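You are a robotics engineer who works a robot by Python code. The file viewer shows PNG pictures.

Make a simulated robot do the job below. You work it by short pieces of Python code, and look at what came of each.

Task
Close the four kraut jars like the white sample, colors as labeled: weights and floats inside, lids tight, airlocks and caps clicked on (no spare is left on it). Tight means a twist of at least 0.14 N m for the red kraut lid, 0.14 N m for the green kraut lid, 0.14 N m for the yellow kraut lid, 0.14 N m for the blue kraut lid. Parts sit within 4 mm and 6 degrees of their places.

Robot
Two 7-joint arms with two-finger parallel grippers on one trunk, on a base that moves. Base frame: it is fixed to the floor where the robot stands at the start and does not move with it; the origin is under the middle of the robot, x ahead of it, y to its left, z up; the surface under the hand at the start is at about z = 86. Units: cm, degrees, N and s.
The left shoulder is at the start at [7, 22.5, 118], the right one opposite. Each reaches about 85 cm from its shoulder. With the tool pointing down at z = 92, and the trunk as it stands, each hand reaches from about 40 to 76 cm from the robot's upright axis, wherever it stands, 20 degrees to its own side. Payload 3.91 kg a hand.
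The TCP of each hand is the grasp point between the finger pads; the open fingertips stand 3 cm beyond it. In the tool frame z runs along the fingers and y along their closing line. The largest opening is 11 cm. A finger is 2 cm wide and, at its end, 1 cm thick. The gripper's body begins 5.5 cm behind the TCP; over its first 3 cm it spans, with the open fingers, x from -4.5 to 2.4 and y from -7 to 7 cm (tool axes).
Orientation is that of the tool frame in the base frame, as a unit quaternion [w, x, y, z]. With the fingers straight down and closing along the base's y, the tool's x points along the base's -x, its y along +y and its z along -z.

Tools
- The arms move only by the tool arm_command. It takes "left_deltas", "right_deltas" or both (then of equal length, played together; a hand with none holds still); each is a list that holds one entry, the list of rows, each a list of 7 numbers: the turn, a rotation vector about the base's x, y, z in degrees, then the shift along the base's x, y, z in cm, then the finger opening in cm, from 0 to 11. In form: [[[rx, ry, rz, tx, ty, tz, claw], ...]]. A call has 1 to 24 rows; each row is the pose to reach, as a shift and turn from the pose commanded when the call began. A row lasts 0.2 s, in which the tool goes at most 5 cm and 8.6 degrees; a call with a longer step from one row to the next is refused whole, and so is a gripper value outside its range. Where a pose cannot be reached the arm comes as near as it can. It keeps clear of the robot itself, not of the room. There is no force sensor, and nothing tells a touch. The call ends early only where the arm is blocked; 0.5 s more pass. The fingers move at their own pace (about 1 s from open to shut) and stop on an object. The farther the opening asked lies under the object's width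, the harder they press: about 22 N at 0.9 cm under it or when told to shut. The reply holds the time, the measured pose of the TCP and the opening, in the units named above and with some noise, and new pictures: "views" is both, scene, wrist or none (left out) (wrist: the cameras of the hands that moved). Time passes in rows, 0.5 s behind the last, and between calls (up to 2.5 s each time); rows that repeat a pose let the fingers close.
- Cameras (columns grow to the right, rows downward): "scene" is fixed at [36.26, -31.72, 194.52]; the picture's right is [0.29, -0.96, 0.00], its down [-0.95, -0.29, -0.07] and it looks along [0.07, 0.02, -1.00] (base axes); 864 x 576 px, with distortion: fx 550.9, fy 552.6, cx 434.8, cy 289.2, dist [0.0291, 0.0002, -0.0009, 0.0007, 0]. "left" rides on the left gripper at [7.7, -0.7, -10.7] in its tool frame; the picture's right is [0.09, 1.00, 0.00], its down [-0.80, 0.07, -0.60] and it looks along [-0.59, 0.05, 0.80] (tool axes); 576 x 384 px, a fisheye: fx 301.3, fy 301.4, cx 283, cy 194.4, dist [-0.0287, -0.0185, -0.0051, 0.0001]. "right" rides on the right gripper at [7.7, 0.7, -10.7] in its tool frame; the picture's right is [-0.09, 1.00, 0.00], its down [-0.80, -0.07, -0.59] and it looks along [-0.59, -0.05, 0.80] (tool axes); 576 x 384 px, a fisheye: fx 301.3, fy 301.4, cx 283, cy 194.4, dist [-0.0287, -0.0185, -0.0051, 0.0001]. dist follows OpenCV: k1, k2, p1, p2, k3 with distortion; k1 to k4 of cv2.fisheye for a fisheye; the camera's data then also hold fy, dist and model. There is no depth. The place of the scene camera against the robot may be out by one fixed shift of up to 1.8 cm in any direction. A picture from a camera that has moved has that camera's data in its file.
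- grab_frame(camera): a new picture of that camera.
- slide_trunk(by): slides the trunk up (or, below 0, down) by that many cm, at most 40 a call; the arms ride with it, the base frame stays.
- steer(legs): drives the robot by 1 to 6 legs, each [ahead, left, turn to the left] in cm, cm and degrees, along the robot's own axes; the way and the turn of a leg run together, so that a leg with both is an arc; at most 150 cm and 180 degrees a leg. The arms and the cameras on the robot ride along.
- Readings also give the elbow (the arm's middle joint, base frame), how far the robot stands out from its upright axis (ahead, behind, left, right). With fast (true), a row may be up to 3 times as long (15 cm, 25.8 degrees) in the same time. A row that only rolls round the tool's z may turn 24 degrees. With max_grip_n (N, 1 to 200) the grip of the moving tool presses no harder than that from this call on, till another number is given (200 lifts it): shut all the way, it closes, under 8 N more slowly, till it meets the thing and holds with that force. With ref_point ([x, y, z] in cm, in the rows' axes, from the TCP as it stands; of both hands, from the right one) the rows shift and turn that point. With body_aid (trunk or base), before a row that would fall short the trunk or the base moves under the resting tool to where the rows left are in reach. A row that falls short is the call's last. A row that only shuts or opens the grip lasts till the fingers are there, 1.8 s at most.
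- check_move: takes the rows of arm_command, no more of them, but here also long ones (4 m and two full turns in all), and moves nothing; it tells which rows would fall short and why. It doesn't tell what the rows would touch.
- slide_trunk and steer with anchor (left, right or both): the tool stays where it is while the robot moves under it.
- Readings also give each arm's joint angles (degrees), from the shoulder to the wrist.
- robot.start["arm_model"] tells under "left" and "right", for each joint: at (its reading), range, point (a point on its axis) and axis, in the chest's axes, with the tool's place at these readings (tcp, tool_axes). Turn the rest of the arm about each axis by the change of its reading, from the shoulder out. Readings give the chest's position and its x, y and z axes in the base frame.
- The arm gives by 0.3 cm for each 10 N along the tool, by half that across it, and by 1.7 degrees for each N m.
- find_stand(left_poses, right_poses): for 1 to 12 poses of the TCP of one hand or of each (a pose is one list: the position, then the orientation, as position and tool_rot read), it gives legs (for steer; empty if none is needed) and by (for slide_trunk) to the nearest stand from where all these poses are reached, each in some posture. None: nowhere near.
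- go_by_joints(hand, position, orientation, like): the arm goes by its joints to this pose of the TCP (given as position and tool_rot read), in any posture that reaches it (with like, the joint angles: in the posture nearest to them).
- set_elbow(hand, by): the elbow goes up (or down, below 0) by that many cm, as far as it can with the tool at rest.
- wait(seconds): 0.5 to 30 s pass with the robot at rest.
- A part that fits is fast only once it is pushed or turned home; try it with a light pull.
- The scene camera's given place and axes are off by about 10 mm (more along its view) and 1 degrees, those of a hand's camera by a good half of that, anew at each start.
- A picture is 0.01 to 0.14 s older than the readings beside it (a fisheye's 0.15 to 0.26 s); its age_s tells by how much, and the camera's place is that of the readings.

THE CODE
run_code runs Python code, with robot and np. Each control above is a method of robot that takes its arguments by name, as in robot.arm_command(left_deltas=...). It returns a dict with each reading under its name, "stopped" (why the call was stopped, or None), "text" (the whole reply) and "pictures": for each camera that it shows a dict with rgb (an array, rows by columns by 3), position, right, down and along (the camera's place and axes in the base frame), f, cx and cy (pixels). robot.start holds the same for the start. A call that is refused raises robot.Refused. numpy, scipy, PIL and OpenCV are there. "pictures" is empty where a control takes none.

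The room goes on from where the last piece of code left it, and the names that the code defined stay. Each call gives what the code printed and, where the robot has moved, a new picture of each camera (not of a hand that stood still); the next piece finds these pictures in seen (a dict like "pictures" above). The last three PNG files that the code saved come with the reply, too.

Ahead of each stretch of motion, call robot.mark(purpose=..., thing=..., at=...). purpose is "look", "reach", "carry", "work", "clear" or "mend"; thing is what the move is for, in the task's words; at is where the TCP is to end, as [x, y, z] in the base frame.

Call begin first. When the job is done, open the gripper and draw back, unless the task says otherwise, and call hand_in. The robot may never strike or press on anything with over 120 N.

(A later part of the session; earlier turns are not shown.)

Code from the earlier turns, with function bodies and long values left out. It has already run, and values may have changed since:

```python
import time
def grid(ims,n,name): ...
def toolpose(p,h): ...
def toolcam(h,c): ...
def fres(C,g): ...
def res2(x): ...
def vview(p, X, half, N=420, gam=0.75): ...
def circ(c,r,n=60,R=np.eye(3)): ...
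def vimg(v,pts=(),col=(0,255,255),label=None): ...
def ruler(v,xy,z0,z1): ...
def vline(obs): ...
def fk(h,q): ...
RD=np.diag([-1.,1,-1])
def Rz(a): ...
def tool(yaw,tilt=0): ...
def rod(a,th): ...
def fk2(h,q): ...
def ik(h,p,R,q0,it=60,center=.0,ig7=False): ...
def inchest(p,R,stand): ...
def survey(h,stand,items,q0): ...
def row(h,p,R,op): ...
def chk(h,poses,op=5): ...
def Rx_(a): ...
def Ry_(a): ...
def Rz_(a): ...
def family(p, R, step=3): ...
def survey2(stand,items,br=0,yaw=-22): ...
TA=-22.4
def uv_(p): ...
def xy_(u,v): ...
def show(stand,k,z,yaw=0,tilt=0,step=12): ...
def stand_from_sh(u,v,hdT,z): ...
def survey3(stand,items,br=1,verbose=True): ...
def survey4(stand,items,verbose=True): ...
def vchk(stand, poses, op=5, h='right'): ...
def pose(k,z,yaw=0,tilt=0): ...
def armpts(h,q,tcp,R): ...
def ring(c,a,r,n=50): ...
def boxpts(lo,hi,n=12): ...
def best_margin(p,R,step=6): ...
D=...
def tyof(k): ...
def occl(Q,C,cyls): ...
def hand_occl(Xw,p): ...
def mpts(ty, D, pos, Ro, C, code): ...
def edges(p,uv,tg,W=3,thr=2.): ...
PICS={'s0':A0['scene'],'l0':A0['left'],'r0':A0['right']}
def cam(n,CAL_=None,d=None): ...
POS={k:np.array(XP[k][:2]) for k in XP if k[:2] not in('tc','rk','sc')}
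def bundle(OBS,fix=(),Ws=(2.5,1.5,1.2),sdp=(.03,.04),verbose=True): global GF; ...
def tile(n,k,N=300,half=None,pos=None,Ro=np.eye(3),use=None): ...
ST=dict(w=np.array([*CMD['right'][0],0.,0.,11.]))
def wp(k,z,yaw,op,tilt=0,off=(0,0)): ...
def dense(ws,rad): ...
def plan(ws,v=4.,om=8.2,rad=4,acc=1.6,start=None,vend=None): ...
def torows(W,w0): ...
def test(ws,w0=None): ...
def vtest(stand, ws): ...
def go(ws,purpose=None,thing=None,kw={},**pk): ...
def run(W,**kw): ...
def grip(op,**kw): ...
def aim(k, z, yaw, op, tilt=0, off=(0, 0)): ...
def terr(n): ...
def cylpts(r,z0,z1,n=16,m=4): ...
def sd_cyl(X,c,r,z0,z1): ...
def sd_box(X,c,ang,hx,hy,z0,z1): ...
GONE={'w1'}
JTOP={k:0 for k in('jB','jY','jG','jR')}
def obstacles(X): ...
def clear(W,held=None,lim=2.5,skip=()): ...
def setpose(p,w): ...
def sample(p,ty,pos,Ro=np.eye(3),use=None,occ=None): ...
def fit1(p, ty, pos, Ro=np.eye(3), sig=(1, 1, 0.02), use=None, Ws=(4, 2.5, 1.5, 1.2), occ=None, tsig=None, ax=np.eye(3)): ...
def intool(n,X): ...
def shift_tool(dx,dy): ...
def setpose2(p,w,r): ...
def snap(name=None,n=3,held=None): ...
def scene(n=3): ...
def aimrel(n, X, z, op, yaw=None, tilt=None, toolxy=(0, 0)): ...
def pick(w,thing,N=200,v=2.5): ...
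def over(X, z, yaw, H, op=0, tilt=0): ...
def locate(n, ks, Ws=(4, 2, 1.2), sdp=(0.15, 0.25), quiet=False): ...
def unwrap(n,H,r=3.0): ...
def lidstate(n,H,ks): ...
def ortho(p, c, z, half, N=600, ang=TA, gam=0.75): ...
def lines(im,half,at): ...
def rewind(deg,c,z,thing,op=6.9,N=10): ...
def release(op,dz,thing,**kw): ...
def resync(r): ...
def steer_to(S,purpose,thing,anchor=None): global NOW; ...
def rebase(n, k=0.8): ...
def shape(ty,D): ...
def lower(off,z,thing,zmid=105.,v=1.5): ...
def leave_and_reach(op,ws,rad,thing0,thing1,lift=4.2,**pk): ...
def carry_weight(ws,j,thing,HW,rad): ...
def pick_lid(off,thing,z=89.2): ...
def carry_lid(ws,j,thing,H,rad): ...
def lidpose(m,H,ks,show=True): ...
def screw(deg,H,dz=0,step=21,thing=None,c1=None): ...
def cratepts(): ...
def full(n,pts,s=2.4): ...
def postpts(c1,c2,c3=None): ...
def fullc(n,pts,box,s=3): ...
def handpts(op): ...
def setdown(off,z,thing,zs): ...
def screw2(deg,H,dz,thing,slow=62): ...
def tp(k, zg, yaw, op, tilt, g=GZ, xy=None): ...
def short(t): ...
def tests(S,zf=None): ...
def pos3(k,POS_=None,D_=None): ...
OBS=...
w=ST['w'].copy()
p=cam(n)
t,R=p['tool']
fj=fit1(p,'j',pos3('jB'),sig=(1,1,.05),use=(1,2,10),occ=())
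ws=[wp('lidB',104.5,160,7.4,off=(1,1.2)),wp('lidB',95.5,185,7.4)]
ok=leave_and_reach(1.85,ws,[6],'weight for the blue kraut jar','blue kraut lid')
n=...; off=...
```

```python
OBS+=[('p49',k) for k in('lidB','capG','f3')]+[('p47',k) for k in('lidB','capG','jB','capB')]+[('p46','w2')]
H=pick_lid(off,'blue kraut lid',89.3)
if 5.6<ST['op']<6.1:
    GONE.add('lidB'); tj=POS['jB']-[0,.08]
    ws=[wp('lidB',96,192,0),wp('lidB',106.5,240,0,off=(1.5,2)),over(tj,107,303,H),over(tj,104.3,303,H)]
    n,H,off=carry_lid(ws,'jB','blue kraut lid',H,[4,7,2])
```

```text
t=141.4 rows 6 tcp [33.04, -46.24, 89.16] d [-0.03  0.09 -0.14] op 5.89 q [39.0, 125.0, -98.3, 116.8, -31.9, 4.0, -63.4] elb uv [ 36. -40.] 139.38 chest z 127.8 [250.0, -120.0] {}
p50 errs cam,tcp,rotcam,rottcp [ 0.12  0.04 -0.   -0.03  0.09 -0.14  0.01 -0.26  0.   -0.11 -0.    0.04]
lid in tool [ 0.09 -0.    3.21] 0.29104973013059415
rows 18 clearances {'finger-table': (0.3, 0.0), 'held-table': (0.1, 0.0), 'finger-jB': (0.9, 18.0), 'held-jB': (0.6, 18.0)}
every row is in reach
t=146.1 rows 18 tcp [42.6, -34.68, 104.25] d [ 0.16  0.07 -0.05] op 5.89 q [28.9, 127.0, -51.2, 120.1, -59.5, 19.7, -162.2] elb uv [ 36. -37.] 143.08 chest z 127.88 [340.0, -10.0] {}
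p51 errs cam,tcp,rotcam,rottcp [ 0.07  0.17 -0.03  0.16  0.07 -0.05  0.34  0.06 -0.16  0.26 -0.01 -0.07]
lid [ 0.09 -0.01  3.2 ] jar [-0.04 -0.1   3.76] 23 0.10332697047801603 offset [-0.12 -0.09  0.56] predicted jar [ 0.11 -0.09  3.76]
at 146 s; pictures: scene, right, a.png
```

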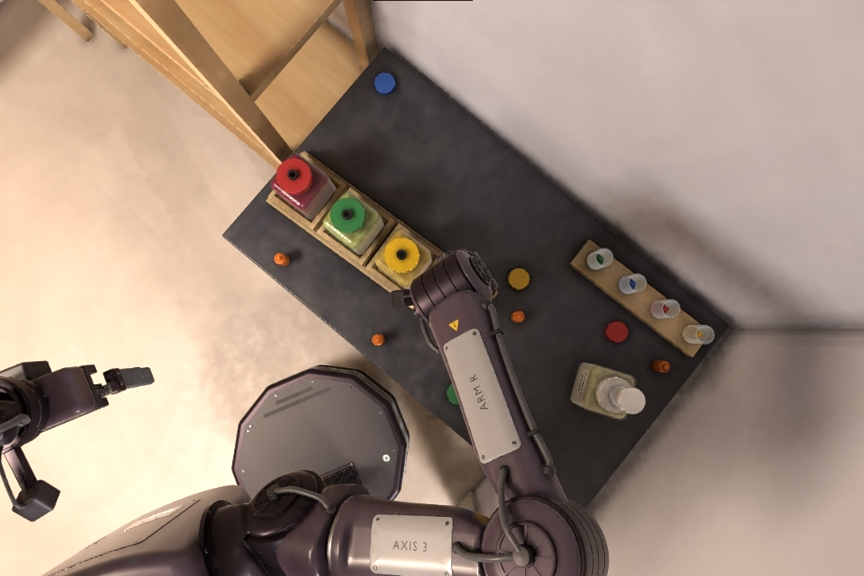

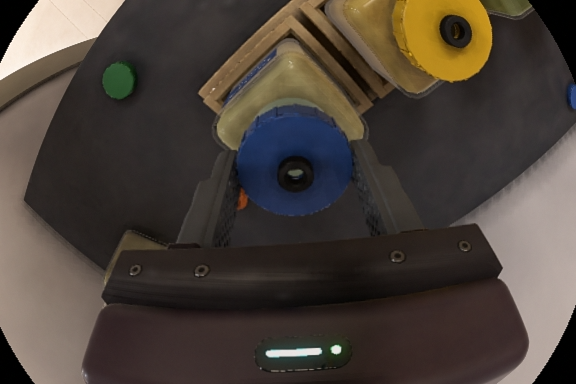

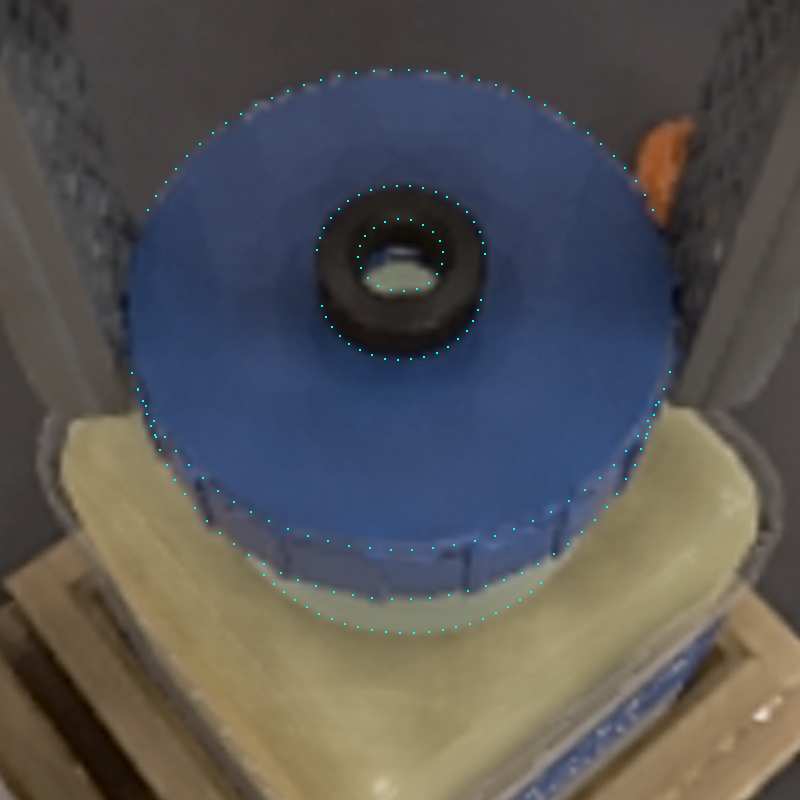

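```python
locate(n,['capG','lidY@','capB']); p=cam(n); t,R=p['tool']
f=fit1(p,'lid',t+R@H,sig=(.5,.5,.1),occ=()); fj=fit1(p,'j',pos3('jB'),sig=(.3,.3,.01),use=(2,),occ=[(f['pos'],np.eye(3),[(3.05,0,1.5)])],Ws=(2.5,1.5,1.2))
print(intool(n,f['pos']),intool(n,fj['pos'])-intool(n,f['pos']),fj['pos'],POS['jB'])
```

```text
p51 seen pose - cmd [ 0.07  0.19 -0.2   0.38  0.15 -0.12] sd [0.02 0.03 0.02 0.1  0.04 0.04]
[ 0.09 -0.01  3.2 ] [-0.07 -0.09  0.4 ] [ 42.41 -34.57 100.5 ] [ 42.4  -34.59]
at 146 s; pictures: none, as the robot has not moved
```

```python
r=setdown((-.1,-.09),103.0,'blue kraut lid',(104.2,104.0,103.7,103.3,103.07))
ksB=['f3','f4','capG','capB','capY','capR','f1','lidY@','lidG@','aG','aB']
n0=snap(held=[(3.25,1.4,3.3)]); H0=lidpose(n0,H,ksB)
```

```text
t=147.4 rows 6 tcp [42.49, -34.79, 103.18] d [0.07 0.09 0.18] op 5.89 q [28.4, 126.0, -52.5, 119.6, -58.3, 18.4, -162.4] elb uv [ 37. -37.] 142.4 chest z 127.86 [340.0, -10.0] {}
p52 errs cam,tcp,rotcam,rottcp [ 0.03  0.27  0.32  0.07  0.09  0.18  0.34  0.01 -0.19  0.26 -0.01 -0.07]
p52 seen pose - cmd [ 0.02  0.2   0.19  0.42  0.03 -0.15] sd [0.02 0.03 0.02 0.07 0.04 0.05]
p52 lid in tool [ 0.11 -0.    3.19] tilt in tool [ 0.18 -0.11] world [ 42.38 -34.57 100.  ] med 0.32
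at 147 s; pictures: scene, right, a.png
```

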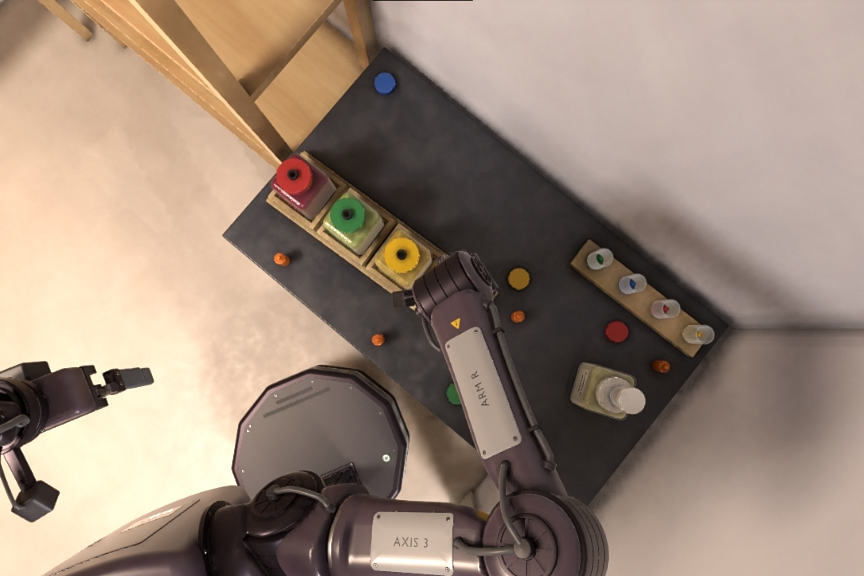

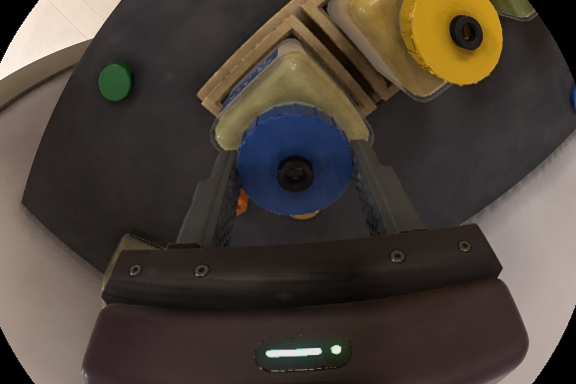

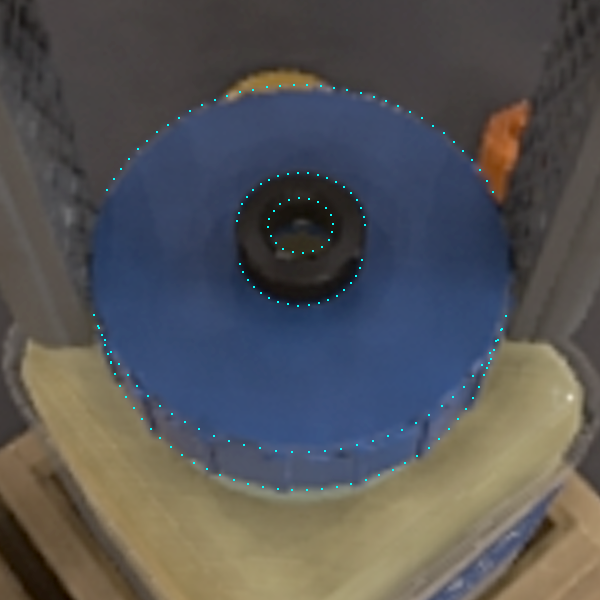

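```python
W=screw(324,H0,-.25,thing='blue kraut lid',c1=(42.36,-34.74),step=20); clear(W,skip=('jB',)); t_=test([W[5],W[11],W[-1]]); print(t_)
if t_.startswith('every'):
    r=run(W)
    n1=snap(held=[(3.25,1.4,3.3)]); p=cam(n1); t,R=p['tool']; f=fit1(p,'lid',t+R@H0,sig=(.5,.5,.5),occ=(),tsig=15,Ws=(5,3,2,1.5,1.2)); H1=intool(n1,f['pos']); tl=np.degrees(R.T@f['R'][:,2])[:2]; print(H1,f['pos'],tl)
    if f['pos'][2]<99.75 and np.abs(tl).max()<2.5:
        r=rewind(272,(42.36,-34.72),102.65,'blue kraut lid')
        n2=snap(held=[(3.25,1.4,3.3)]); H2=lidpose(n2,H1,ksB,False)
        if 5.6<ST['op']<6.1 and np.hypot(*H2[:2])<.4:
            r=run(screw2(266,H2*.7,-.13,'blue kraut lid'))
            n3=snap(held=[(3.25,1.4,3.3)]); H3=lidpose(n3,H2,ksB)
            grid([unwrap(n0,H0),unwrap(n1,H1),unwrap(n2,H2),unwrap(n3,H3)],1,'b.png')
            grid([lines(ortho(cam(m),POS['jB'],97.3,7,500,TA+3.5),7,(-4,4)) for m in('p51',n3)],2,'c.png')
```

```text
rows 18 clearances {}
every row is in reach
t=151.3 rows 18 tcp [42.63, -34.81, 102.6] d [ 0.17 -0.04 -0.15] op 5.89 q [45.3, 118.5, -59.4, 117.6, -71.8, 12.9, 157.6] elb uv [ 38. -39.] 137.1 chest z 127.65 [10.0, -340.0] {}
p53 errs cam,tcp,rotcam,rottcp [ 0.11  0.06  0.04  0.17 -0.04 -0.15  0.12  0.44  0.12  0.2   0.43  0.02]
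[ 0.09 -0.    3.17] [ 42.47 -34.73  99.54] [ 0.23 -0.26]
t=155.8 rows 15 tcp [42.43, -34.65, 102.53] d [ 0.07  0.07 -0.12] op 5.93 q [12.3, 134.1, -49.1, 121.2, -42.2, 22.5, -104.3] elb uv [ 36. -32.] 147.01 chest z 127.65 [280.0, -70.0] {}
p54 errs cam,tcp,rotcam,rottcp [ 0.12  0.13 -0.05  0.07  0.07 -0.12  0.1   0.21 -0.27  0.03  0.16 -0.38]
p54 seen pose - cmd [ 0.12  0.14 -0.1   0.17  0.17 -0.24] sd [0.08 0.07 0.02 0.13 0.12 0.05]
p54 lid in tool [-0.04 -0.02  2.97] tilt in tool [-0.33  0.41] world [ 42.44 -34.6   99.58] med 0.33
t=159.6 rows 18 tcp [42.53, -34.71, 102.46] d [ 0.21  0.01 -0.06] op 5.91 q [43.6, 118.8, -59.0, 117.7, -70.4, 13.2, 151.4] elb uv [ 38. -39.] 137.5 chest z 127.65 [20.0, -340.0] {}
p55 errs cam,tcp,rotcam,rottcp [ 0.25  0.07  0.11  0.21  0.01 -0.06  0.16  0.54  0.51  0.19  0.55  0.52]
p55 seen pose - cmd [ 0.11  0.12 -0.08  0.14  0.43  1.49] sd [0.03 0.04 0.01 0.1  0.05 0.05]
p55 lid in tool [-0.02  0.    3.09] tilt in tool [0.63 0.04] world [ 42.42 -34.6   99.35] med 0.22
at 160 s; pictures: scene, right, a.png, b.png, c.png
```

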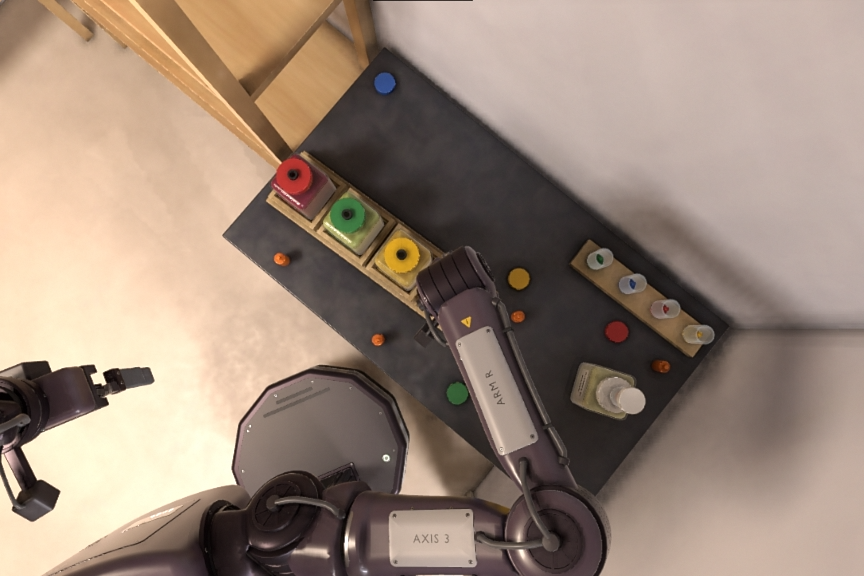

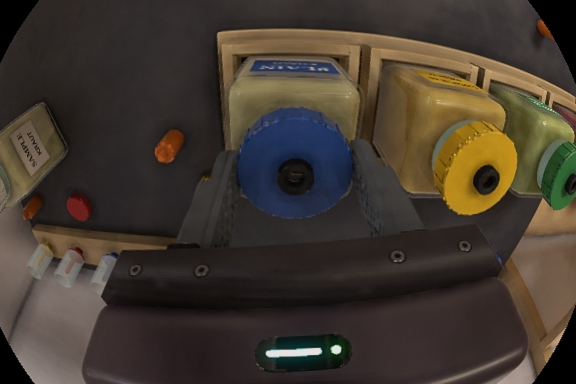

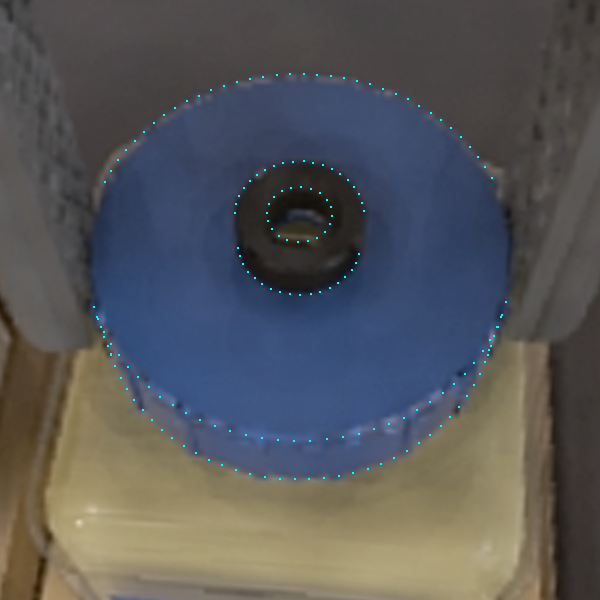

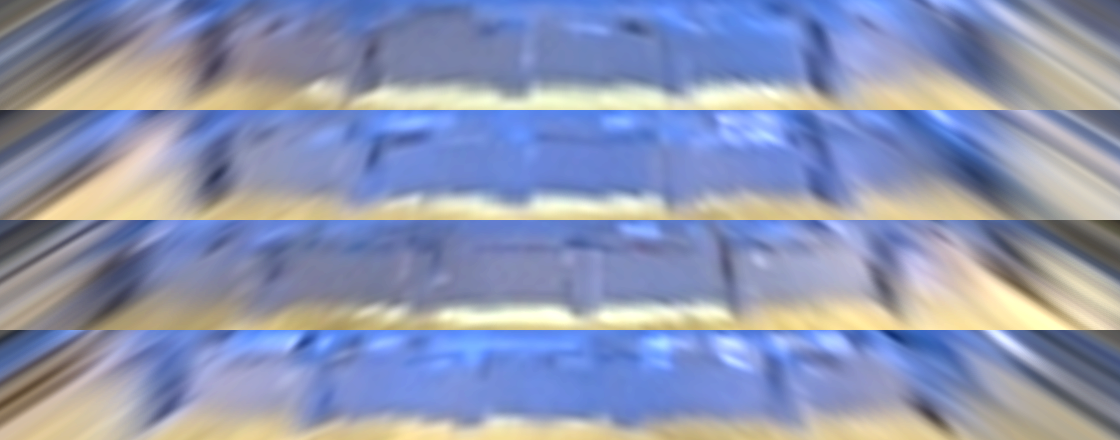

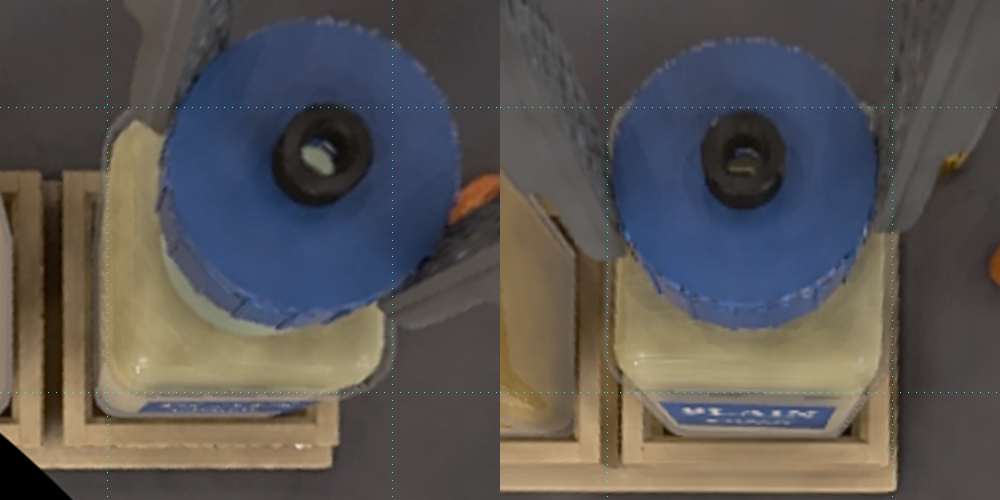

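```python
JTOP['jB']=1; POS['lidB@']=np.array([42.42,-34.6])
OBS+=[('p52',k) for k in('capG','lidY@')]+[('p51',k) for k in('capG','lidY@')]
OB2=[o for o in OBS if o[0] not in('p14',)]
print(len(OB2),len({o[0] for o in OB2}))
t=time.time(); bundle(OB2,fix=('rai','zam'),Ws=(2.5,1.3),sdp=(.09,.15)); print(time.time()-t)
print({k:np.round(v,2).tolist() for k,v in POS.items()})
```

```text
136 27
rms 0.36521325690487594 
 [[ 0.75  0.62  0.53 -0.06  0.17 -0.23]
 [-0.18 -0.3   0.37 -0.15  0.1  -0.7 ]
 [-0.55  0.15 -0.57  0.69 -0.35  0.53]] 
sd [0.01 0.07 0.1  0.05 0.05 0.05] 
GF [ 0.95  2.43 -6.53  2.44  4.46  2.89]
{'zt': (86.05, 0.12), 'zj': (100.56, 0.12), 'za': (94.24, 0.13), 'rw': (2.11, 0.0), 'hw': (0.46, 0.02), 'rk': (0.58, 0.01), 'hk': (1.45, 0.02), 'rl': (2.96, 0.0), 'hl': (1.51, 0.01), 'rg': (0.87, 0.01), 'hg': (2.18, 0.02), 'rh': (0.43, 0.01), 'rc': (2.03, 0.0), 'hc': (1.07, 0.01), 'rf': (1.04, 0.0), 'hf': (3.34, 0.02), 'rfk': (0.32, 0.01), 'hfk': (4.43, 0.02), 'ra': (1.68, 0.01), 'ha': (5.05, 0.05), 'rj': (2.58, 0.01), 'rji': (2.29, 0.01), 'hj': (2.28, 0.03), 'dj': (2.05, 0.02), 'zl': (99.39, 0.12)}
{'p8': [-0.02, -0.01, -0.09, 0.06, -0.1, -0.01], 'r0': [0.01, -0.01, 0.03, -0.03, -0.01, -0.09], 's0': [0.0, -0.0, -0.01, -0.0, 0.01, -0.01], 's1': [0.0, 0.0, 0.01, -0.0, 0.0, -0.0]}
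244.15199446678162
{'capY': [50.04, -45.69], 'capR': [45.86, -66.68], 'capG': [25.43, -40.73], 'lidY': [22.2, -54.07], 'lidB': [33.22, -46.17], 'lidR': [46.4, -57.61], 'lidG': [64.4, -20.64], 'f1': [42.88, -47.47], 'f2': [41.97, -76.13], 'f3': [30.68, -23.19], 'f4': [39.76, -0.73], 'w1': [17.51, -65.58], 'w2': [35.8, -14.05], 'w3': [43.41, 5.36], 'w4': [69.83, -9.3], 'aY': [49.41, -79.5], 'aR': [52.11, -72.51], 'jB': [42.4, -34.6], 'jG': [49.85, -12.87], 'jR': [53.57, -1.99], 'capB': [79.3, -8.91], 'jY': [46.13, -23.74], 'aG': [57.44, -58.46], 'aB': [54.78, -65.48], 'lidR@': [53.56, -1.97], 'lidG@': [49.83, -12.84], 'lidY@': [46.08, -23.73], 'lidB@': [42.42, -34.6]}
at 160 s; pictures: none, as the robot has not moved
```

```python
T=25
def back(w,d,up=0):
    w=w.copy(); w[:3]-=d*tool(w[3],w[4])[:,2]; w[2]+=up; return w
g=tp('aR',91.3,-47,4.9,T); hv=back(g,6.5)
w=ST['w'].copy(); w[5]=7.2; a=w.copy(); a[2]+=4.6
ws=[a,np.array([48.5,-57,107.5,-38,17,4.9]),hv]
W=plan(ws,rad=[1.2,9],start=w); clear(W,lim=3.5); print(test(ws+[g]))
sv=ST['w'].copy(); ST['w']=hv; so=ST['op']; ST['op']=4.9; clear(plan([g]),lim=3.5); ST['w']=sv; ST['op']=so
print(g,hv)
```

```text
rows 13 clearances {'finger-jB': (-0.2, 0.0), 'finger-aB': (2.2, 13.0), 'finger-aR': (2.5, 13.0)}
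every row is in reach
rows 4 clearances {'finger-aR': (0.8, 4.0), 'finger-aB': (1.1, 3.0), 'finger-aY': (2.1, 4.0), 'finger-rack': (2.1, 4.0), 'body-aB': (2.8, 4.0), 'camera-sample': (3.1, 4.0)}
[ 51.53 -71.89  93.11 -47.    25.     4.9 ] [ 49.66 -69.88  99.   -47.    25.     4.9 ]
at 160 s; pictures: scene
```

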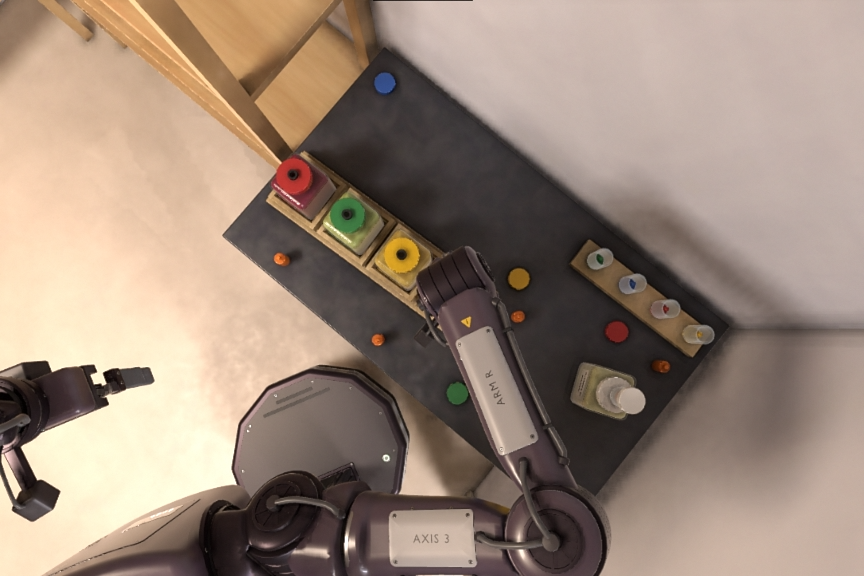

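```python
g=tp('aR',91.3,-44,4.7,T); hv=back(g,6.5)
ws=[a,np.array([48.5,-57,107.5,-36,17,4.7]),hv]
robot.mark(purpose='clear',thing='blue kraut lid',at=[round(float(x),1) for x in w[:3]]); r=grip(7.2,max_grip_n=200)
r=go(ws,'reach','red airlock',rad=[1.2,9])
n=snap(); locate(n,['aR','aY','aB','capR','f2','aG'])
grid([tile(n,k,650,4.2) for k in('aR','aB')],2,'a.png')
```

```text
t=160.4 rows 1 tcp [42.45, -34.71, 102.41] d [ 0.13  0.01 -0.11] op 7.27 q [43.8, 119.1, -59.2, 118.4, -70.2, 12.6, 152.4] elb uv [ 38. -39.] 137.76 chest z 127.65 [20.0, -340.0] {}
t=163.6 rows 13 tcp [49.63, -70.07, 98.84] d [ 0.1  -0.06 -0.16] op 4.74 q [53.0, 120.5, -96.9, 73.4, -37.9, 9.5, 140.3] elb uv [ 36. -41.] 135.6 chest z 127.7 [110.0, -360.0] {}
p56 errs cam,tcp,rotcam,rottcp [ 0.11  0.1  -0.08  0.1  -0.06 -0.16  0.24  0.13 -0.19  0.31  0.07 -0.11]
p56 seen pose - cmd [ 0.07  0.   -0.15  0.06  0.28 -0.3 ] sd [0.04 0.04 0.02 0.12 0.09 0.06]
at 164 s; pictures: scene, right, a.png
```

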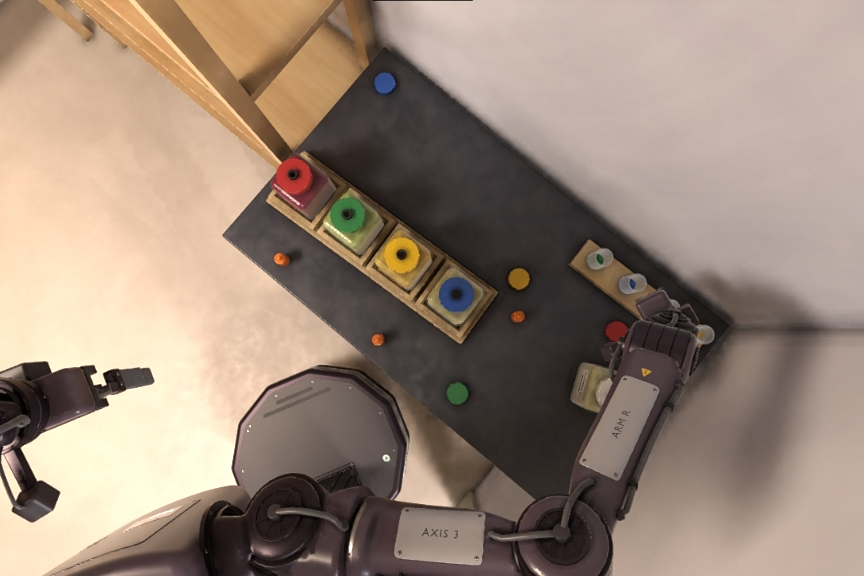

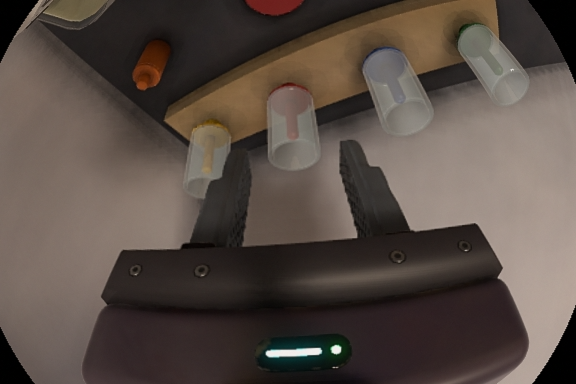

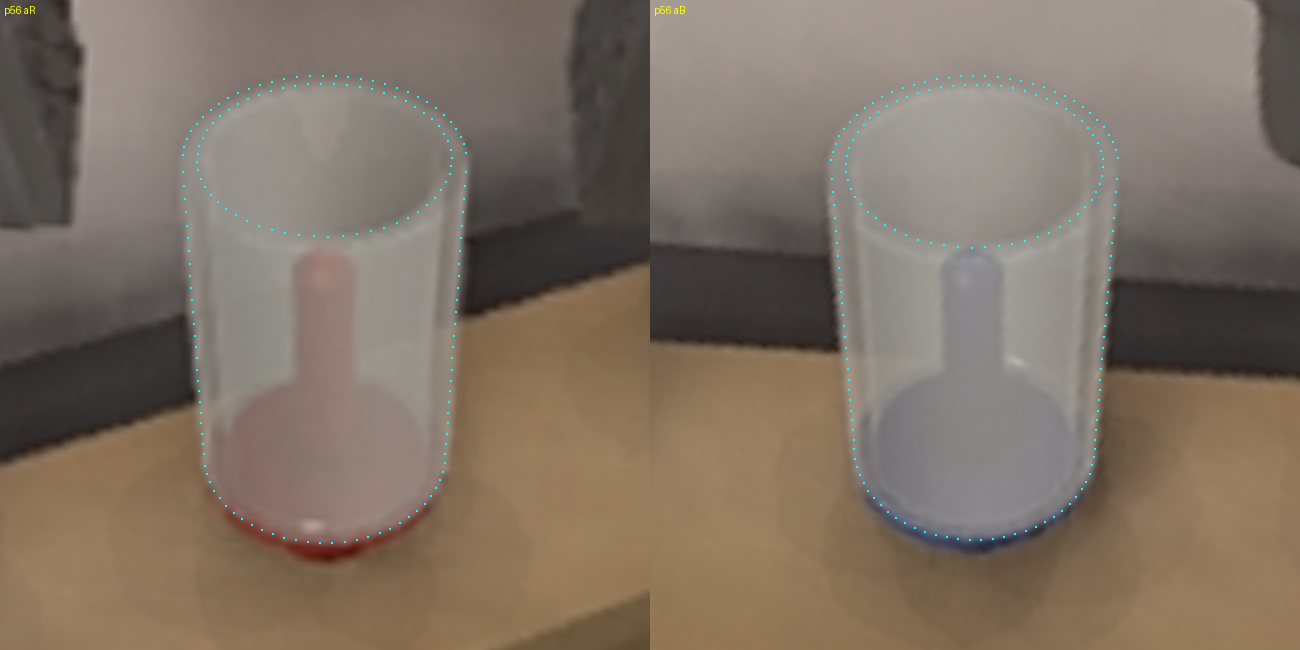

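```python
def graspA(n,k,thing,yaw):
    p=cam(n); t,R=p['tool']; f=fit1(p,'a',pos3(k),sig=(.5,.5,.05),Ws=(2.5,1.5,1.2)); e=t-PICS[n]['w'][:3]; print('fit',f['pos'],POS[k],'err',e)
    g=tp(k,91.3,yaw,4.7,T,xy=f['pos'][:2]); g[:3]-=e*[.8,.8,1]
    r=pick(g,thing,200)
    m=snap(); p=cam(m); t,R=p['tool']; f=fit1(p,'a',pos3(k),sig=(.5,.5,.1),Ws=(3,1.5,1.2),tsig=2); PICS[m]['fa']=f
    print('rim in tool',intool(m,f['pos']),'axis in tool',R.T@f['R'][:,2],'tilt',f['x'][3:],f['sd'],f['n'],f['med'])
    vimg(vview(p,f['pos']-[0,0,3.2],4.6,900),[f['X']]).save('a.png'); return m
m=graspA(n,'aR','red airlock',-44)
```

```text
fit [ 52.09 -72.48  94.27] [ 52.11 -72.51] err [ 0.07  0.   -0.15]
t=166.0 rows 6 tcp [51.45, -71.84, 93.04] d [ 0.03  0.05 -0.22] op 3.32 q [57.2, 109.5, -109.2, 60.3, -30.1, 13.5, 142.5] elb uv [ 40. -39.] 131.31 chest z 127.7 [130.0, -360.0] {}
p57 errs cam,tcp,rotcam,rottcp [ 0.1  -0.08 -0.05  0.03  0.05 -0.22  0.29  0.29 -0.1   0.3   0.34 -0.11]
rim in tool [-1.44 -0.01 -0.5 ] axis in tool [-0.43  0.   -0.9 ] tilt [0.37 0.44] [0.03 0.03 0.03 0.34 0.27] 99 0.2420395020865827
at 166 s; pictures: scene, right, a.png
```

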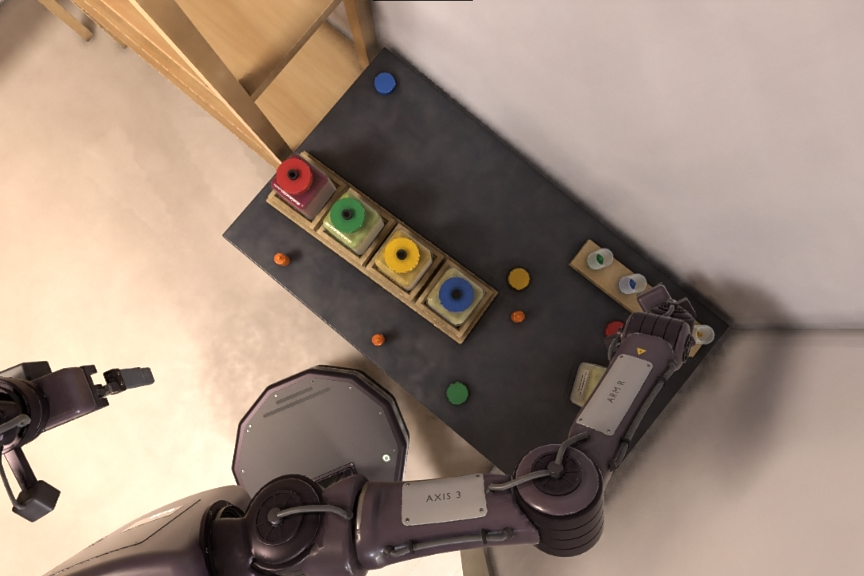

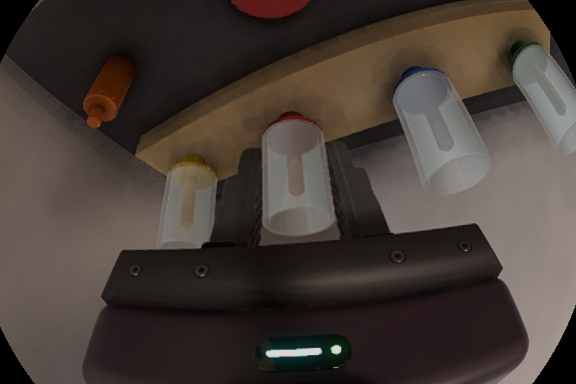

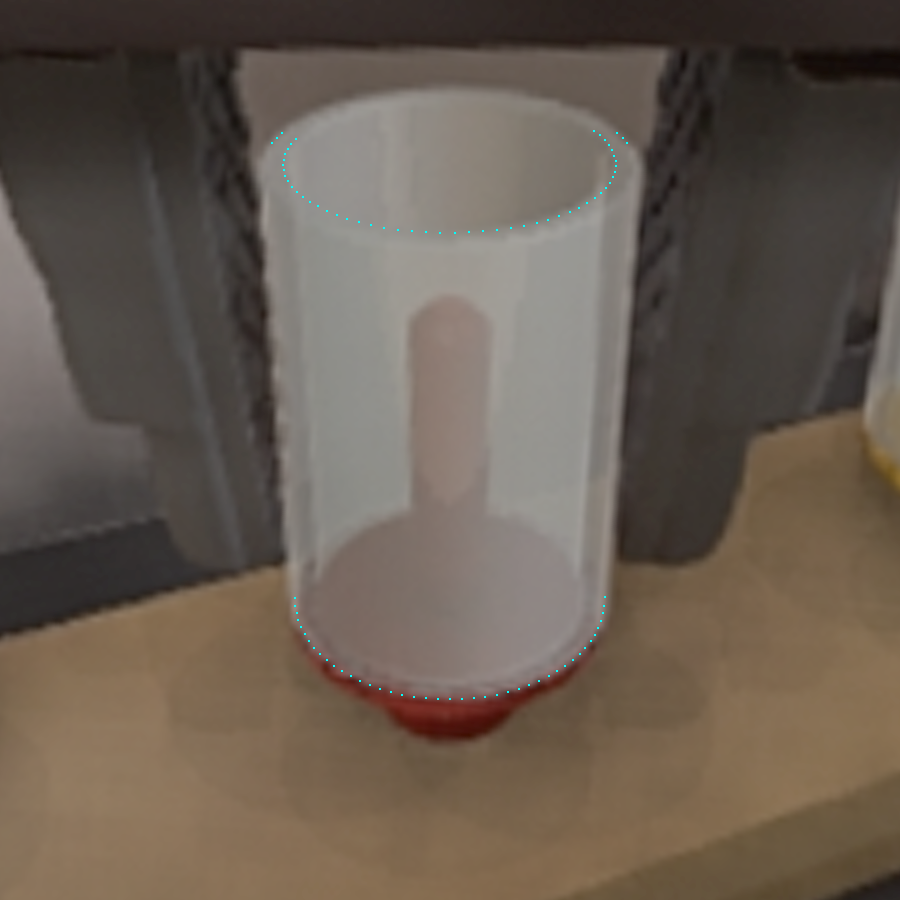

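```python
def heldA(m):
    f=PICS[m]['fa']; t,R=cam(m)['tool']; return intool(m,f['pos']),R.T@f['R']
def apose(rim,yaw,HA,op=0,tilt=T):
    R=tool(yaw,tilt); return np.array([*(np.array(rim)-R@HA),yaw,tilt,op])
def heldptsA(HA,RA): return np.vstack([cylpts(1.7,-5.4,0),cylpts(.7,-6.5,-5.4),cylpts(.42,-8.1,-6.5)])@RA.T+HA
HA,RA=heldA(m); GONE.add('aR'); w=ST['w'].copy(); a=w.copy(); a[2]+=6
tj=POS['lidR@']-[0,.1]
ws=[a,apose([56,-52,109,],-5,HA),apose([58,-14,113],48,HA),apose([*tj,112.3],60,HA),apose([*tj,110.4],60,HA)]
rad=[2.5,12,5,1.5]; W=plan(ws,rad=rad,v=4.3); clear(W,heldptsA(HA,RA)); t_=test(ws); print(t_)
if t_.startswith('every') and len(W)<=24:
    r=go(ws,'carry','red airlock',rad=rad,v=4.3)
    n=snap(); p=cam(n); t,R=p['tool']
    vimg(vview(p,t+R@(HA+RA@[0,0,-6]),6,1000),[]).save('a.png')
```

```text
rows 21 clearances {'finger-rack': (2.2, 0.0), 'finger-aB': (2.0, 0.0), 'held-table': (0.2, 0.0), 'held-rack': (-1.7, 0.0), 'held-aB': (0.3, 4.0), 'held-jR': (0.6, 21.0)}
every row is in reach
t=170.8 rows 21 tcp [53.23, -2.97, 109.29] d [ 0.23  0.04 -0.05] op 3.32 q [-33.0, 122.6, 24.2, 104.8, -45.3, 14.4, 112.7] elb uv [ 44. -21.] 140.94 chest z 127.9 [60.0, -300.0] {}
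p58 errs cam,tcp,rotcam,rottcp [ 0.13  0.07  0.01  0.23  0.04 -0.05 -0.28  0.12 -0.1  -0.2   0.08 -0.05]
at 171 s; pictures: scene, right, a.png
```

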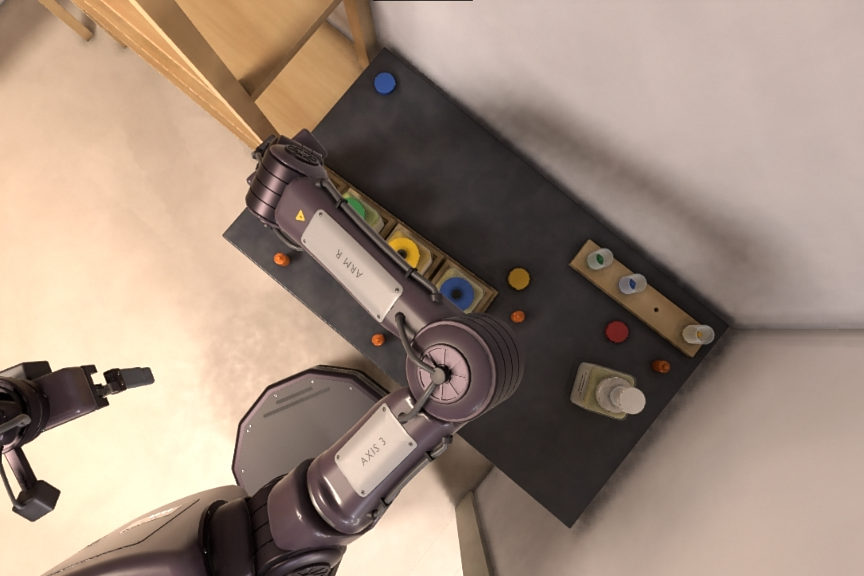

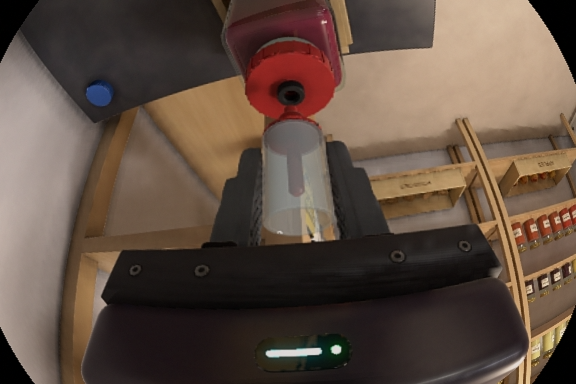

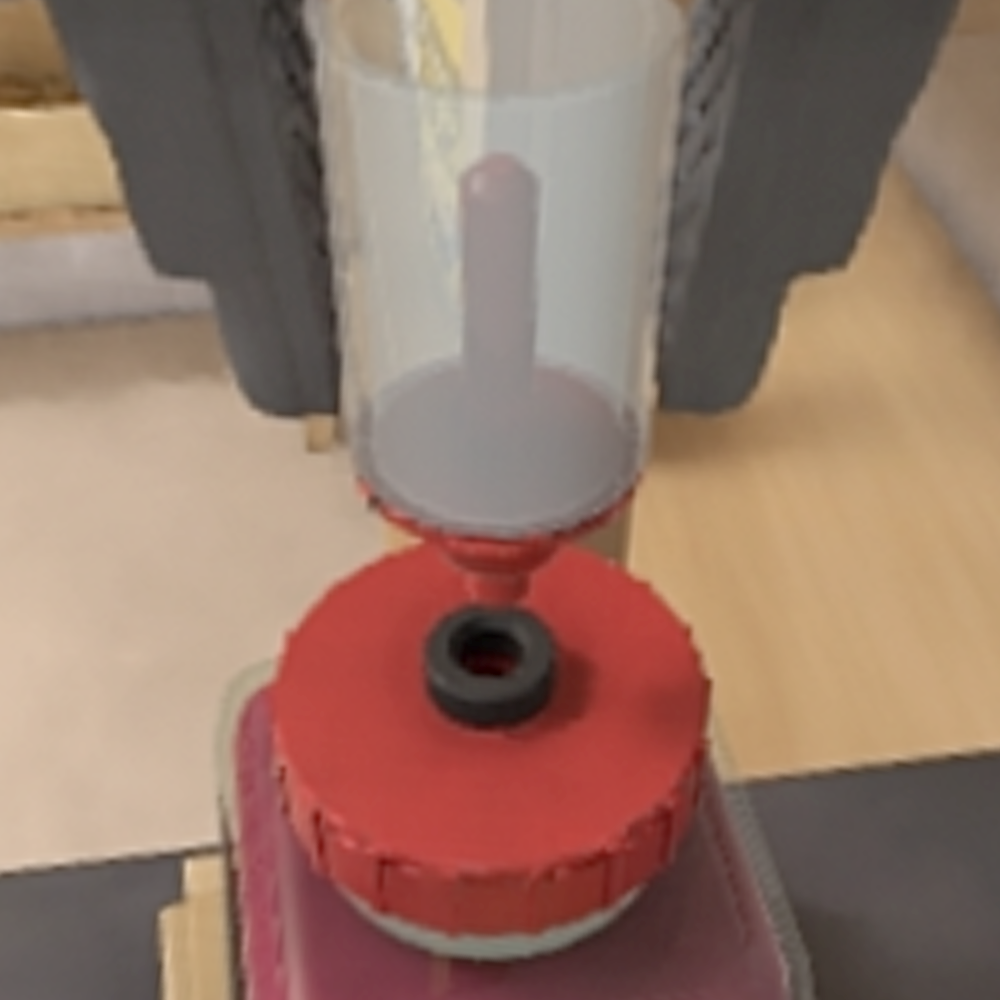

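```python
_shape2=shape
D.update(rcol=.72,hcol=6.42,rst=.39,hst=7.65)
def shape(ty,D):
    if ty=='as': return [(D['ra'],0,'far'),(D['rai'],0,'a'),(D['ra'],-D['ha'],'near'),(D['rcol'],-D['hcol'],'near'),(D['rst'],-D['hst'],'near')],[(D['ra'],-D['ha'],0),(D['rst'],-D['hst'],-D['hcol']),(.4,-4.8,-2.3)],[(1.6,-5.3,-5.0),(D['rcol'],-D['hcol'],-5.3)]
    return _shape2(ty,D)
def alignA(n,HA,RA,lid,show=True):
    p=cam(n); t,R=p['tool']; fa=fit1(p,'a',t+R@HA,R@RA,sig=(.05,.05,.05),tsig=.3,Ws=(2,1.2))
    cy=[(1.75,-5.4,0),(.8,-6.5,-5.4),(.48,-7.8,-6.5)]
    fl=fit1(p,'lid',pos3(lid),sig=(.5,.5,.08),occ=[(fa['pos'],fa['R'],cy)],Ws=(4,2,1.2))
    tip=fa['pos']+fa['R']@[0,0,-D['hst']]; tip0=t+R@(HA+RA@[0,0,-D['hst']]); hole=fl['pos']+[0,0,D['hg']]
    Ry=Rz(ST['w'][3])@RD
    print('rim in tool',intool(n,fa['pos']),'was',HA,'tilt chg',fa['x'][3:],'lid',fl['pos'],fl['n'],'%.2f'%fl['med'])
    print('hole - tip (tool yaw axes x,y, up):',(Ry.T@(hole-tip))*[1,1,-1],' with grasp pose:',(Ry.T@(hole-tip0))*[1,1,-1],'world axis',fa['R'][:2,2]*57.3)
    Q=np.vstack([circ([0,0,-D['hst']],D['rst'],24),circ([0,0,-D['hcol']],D['rcol'],36),circ([0,0,-5.3],1.68,60)])@fa['R'].T+fa['pos']
    if show: grid([vimg(vview(p,tip+[0,0,.6],2.2,700),[Q,fl['X']]),vimg(vview(p,tip+[0,0,2],6,700),[fa['X'],fl['X']])],2,'a.png')
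    return hole-tip,fa,fl
d,fa,fl=alignA(n,HA,RA,'lidR@')
s_=scene(); 
for k in('aB','aG','aY'): print(k,fit1(s_,'a',pos3(k),Ws=(2,1.2))['pos'],fit1('s1','a',pos3(k),Ws=(2,1.2))['pos'])
```

```text
rim in tool [-1.46 -0.01 -0.5 ] was [-1.44 -0.01 -0.5 ] tilt chg [-0.21 -0.02] lid [53.62 -1.92 99.4 ] 168 0.32
hole - tip (tool yaw axes x,y, up): [-0.11  0.14 -1.16]  with grasp pose: [-0.11  0.13 -1.15] world axis [0.15 0.61]
aB [ 54.76 -65.47  94.24] [ 54.77 -65.48  94.24]
aG [ 57.45 -58.45  94.24] [ 57.44 -58.45  94.24]
aY [ 49.39 -79.46  94.24] [ 49.4  -79.48  94.24]
at 171 s; pictures: a.png
```

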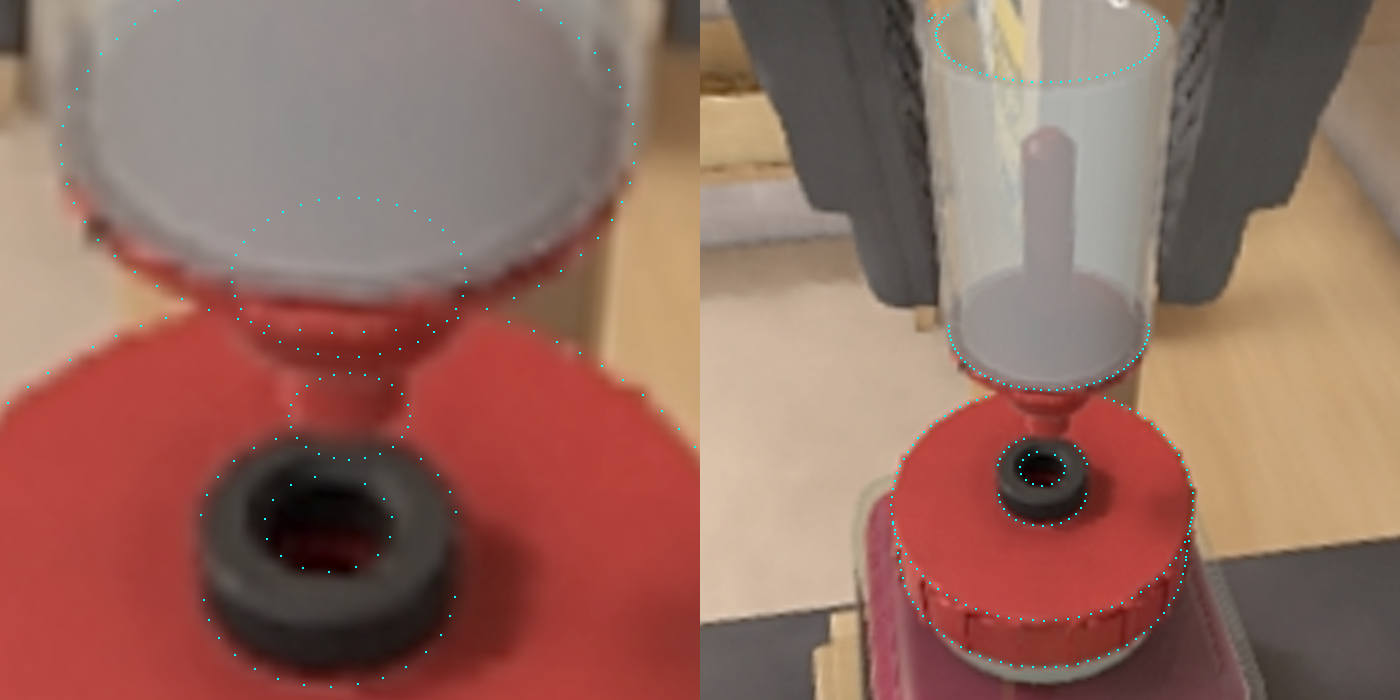

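```python
D.update(hst=7.5,hcol=6.5,rst=.41)
z0=ST['w'][2]
r=setdown((-.11,.13),z0-.95,'red airlock',(z0-.2,z0-.55,z0-.85))
n=snap(); d,fa,fl=alignA(n,HA,RA,'lidR@')
```

```text
t=171.9 rows 4 tcp [53.05, -2.82, 108.36] d [ 0.11  0.03 -0.03] op 3.32 q [-34.2, 122.6, 24.1, 104.9, -44.3, 13.5, 112.8] elb uv [ 45. -21.] 140.62 chest z 127.9 [60.0, -300.0] {}
p60 errs cam,tcp,rotcam,rottcp [ 0.12  0.15  0.04  0.11  0.03 -0.03 -0.29  0.14 -0.07 -0.2   0.08 -0.05]
rim in tool [-1.45  0.   -0.5 ] was [-1.44 -0.01 -0.5 ] tilt chg [-0.06  0.11] lid [53.55 -1.83 99.3 ] 154 0.32
hole - tip (tool yaw axes x,y, up): [-0.04  0.02 -0.47]  with grasp pose: [-0.04  0.04 -0.46] world axis [0.29 0.47]
at 172 s; pictures: scene, right, a.png
```

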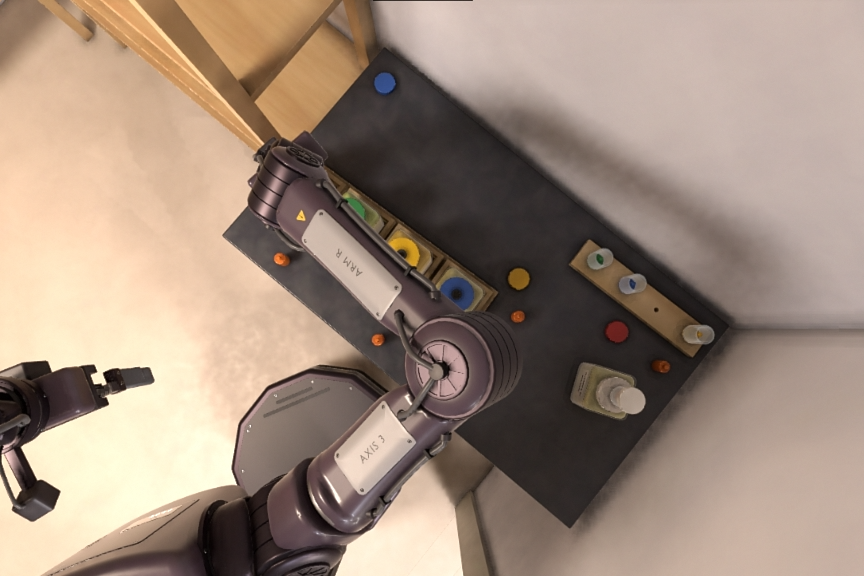

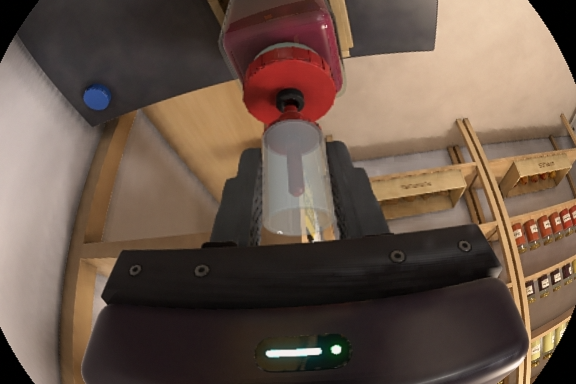

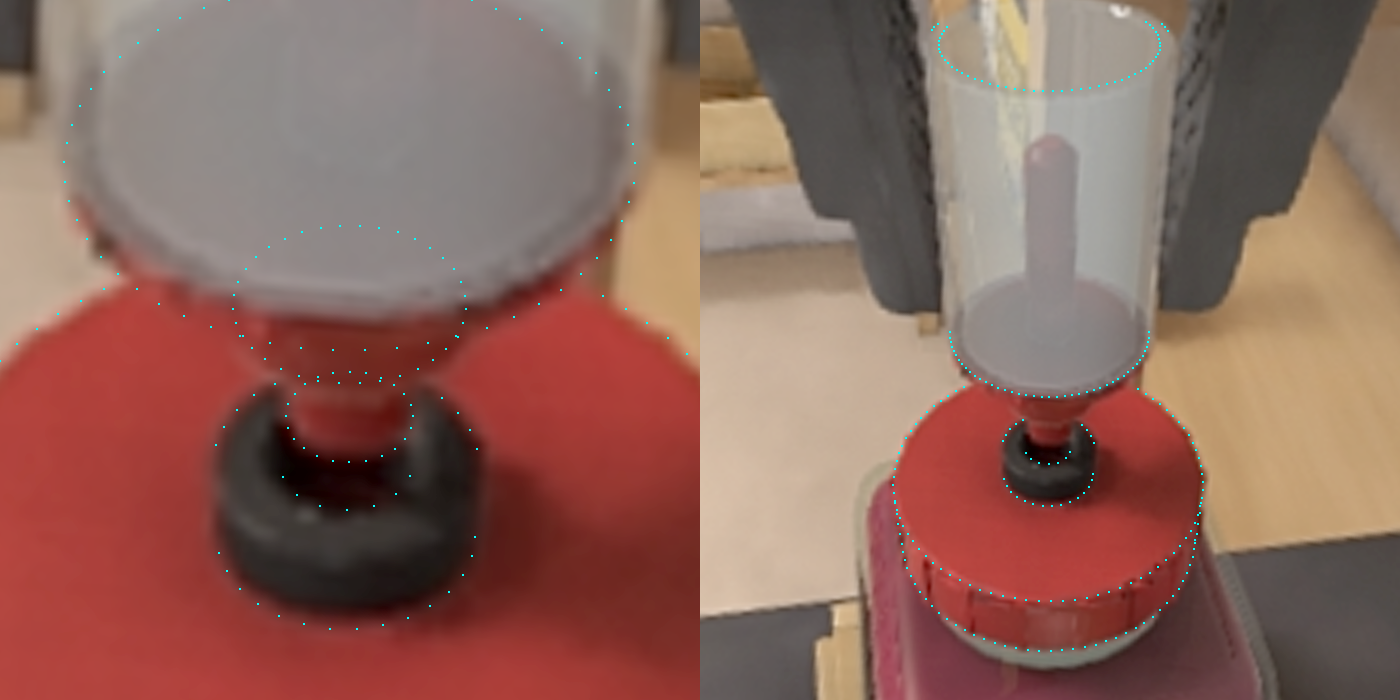

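```python
z0=ST['w'][2]; ZH=z0
r=setdown((-.04,.03),z0-1.4,'red airlock',(z0-.2,z0-.5,z0-.85,z0-1.15,z0-1.35))
n=snap(); d,fa,fl=alignA(n,HA,RA,'lidR@')
```

```text
t=173.2 rows 6 tcp [53.27, -2.68, 107.04] d [0.33 0.12 0.05] op 3.32 q [-36.2, 122.5, 24.0, 104.9, -42.4, 12.0, 112.7] elb uv [ 45. -21.] 139.97 chest z 127.9 [60.0, -300.0] {}
p61 errs cam,tcp,rotcam,rottcp [ 0.06  0.12  0.05  0.33  0.12  0.05 -0.18 -0.08 -0.03 -0.09 -0.11 -0.08]
rim in tool [-1.45  0.   -0.52] was [-1.44 -0.01 -0.5 ] tilt chg [-0.18 -0.01] lid [53.59 -1.87 99.3 ] 136 0.35
hole - tip (tool yaw axes x,y, up): [0.06 0.01 0.88]  with grasp pose: [0.08 0.01 0.9 ] world axis [-0.    0.49]
at 173 s; pictures: scene, right, a.png
```

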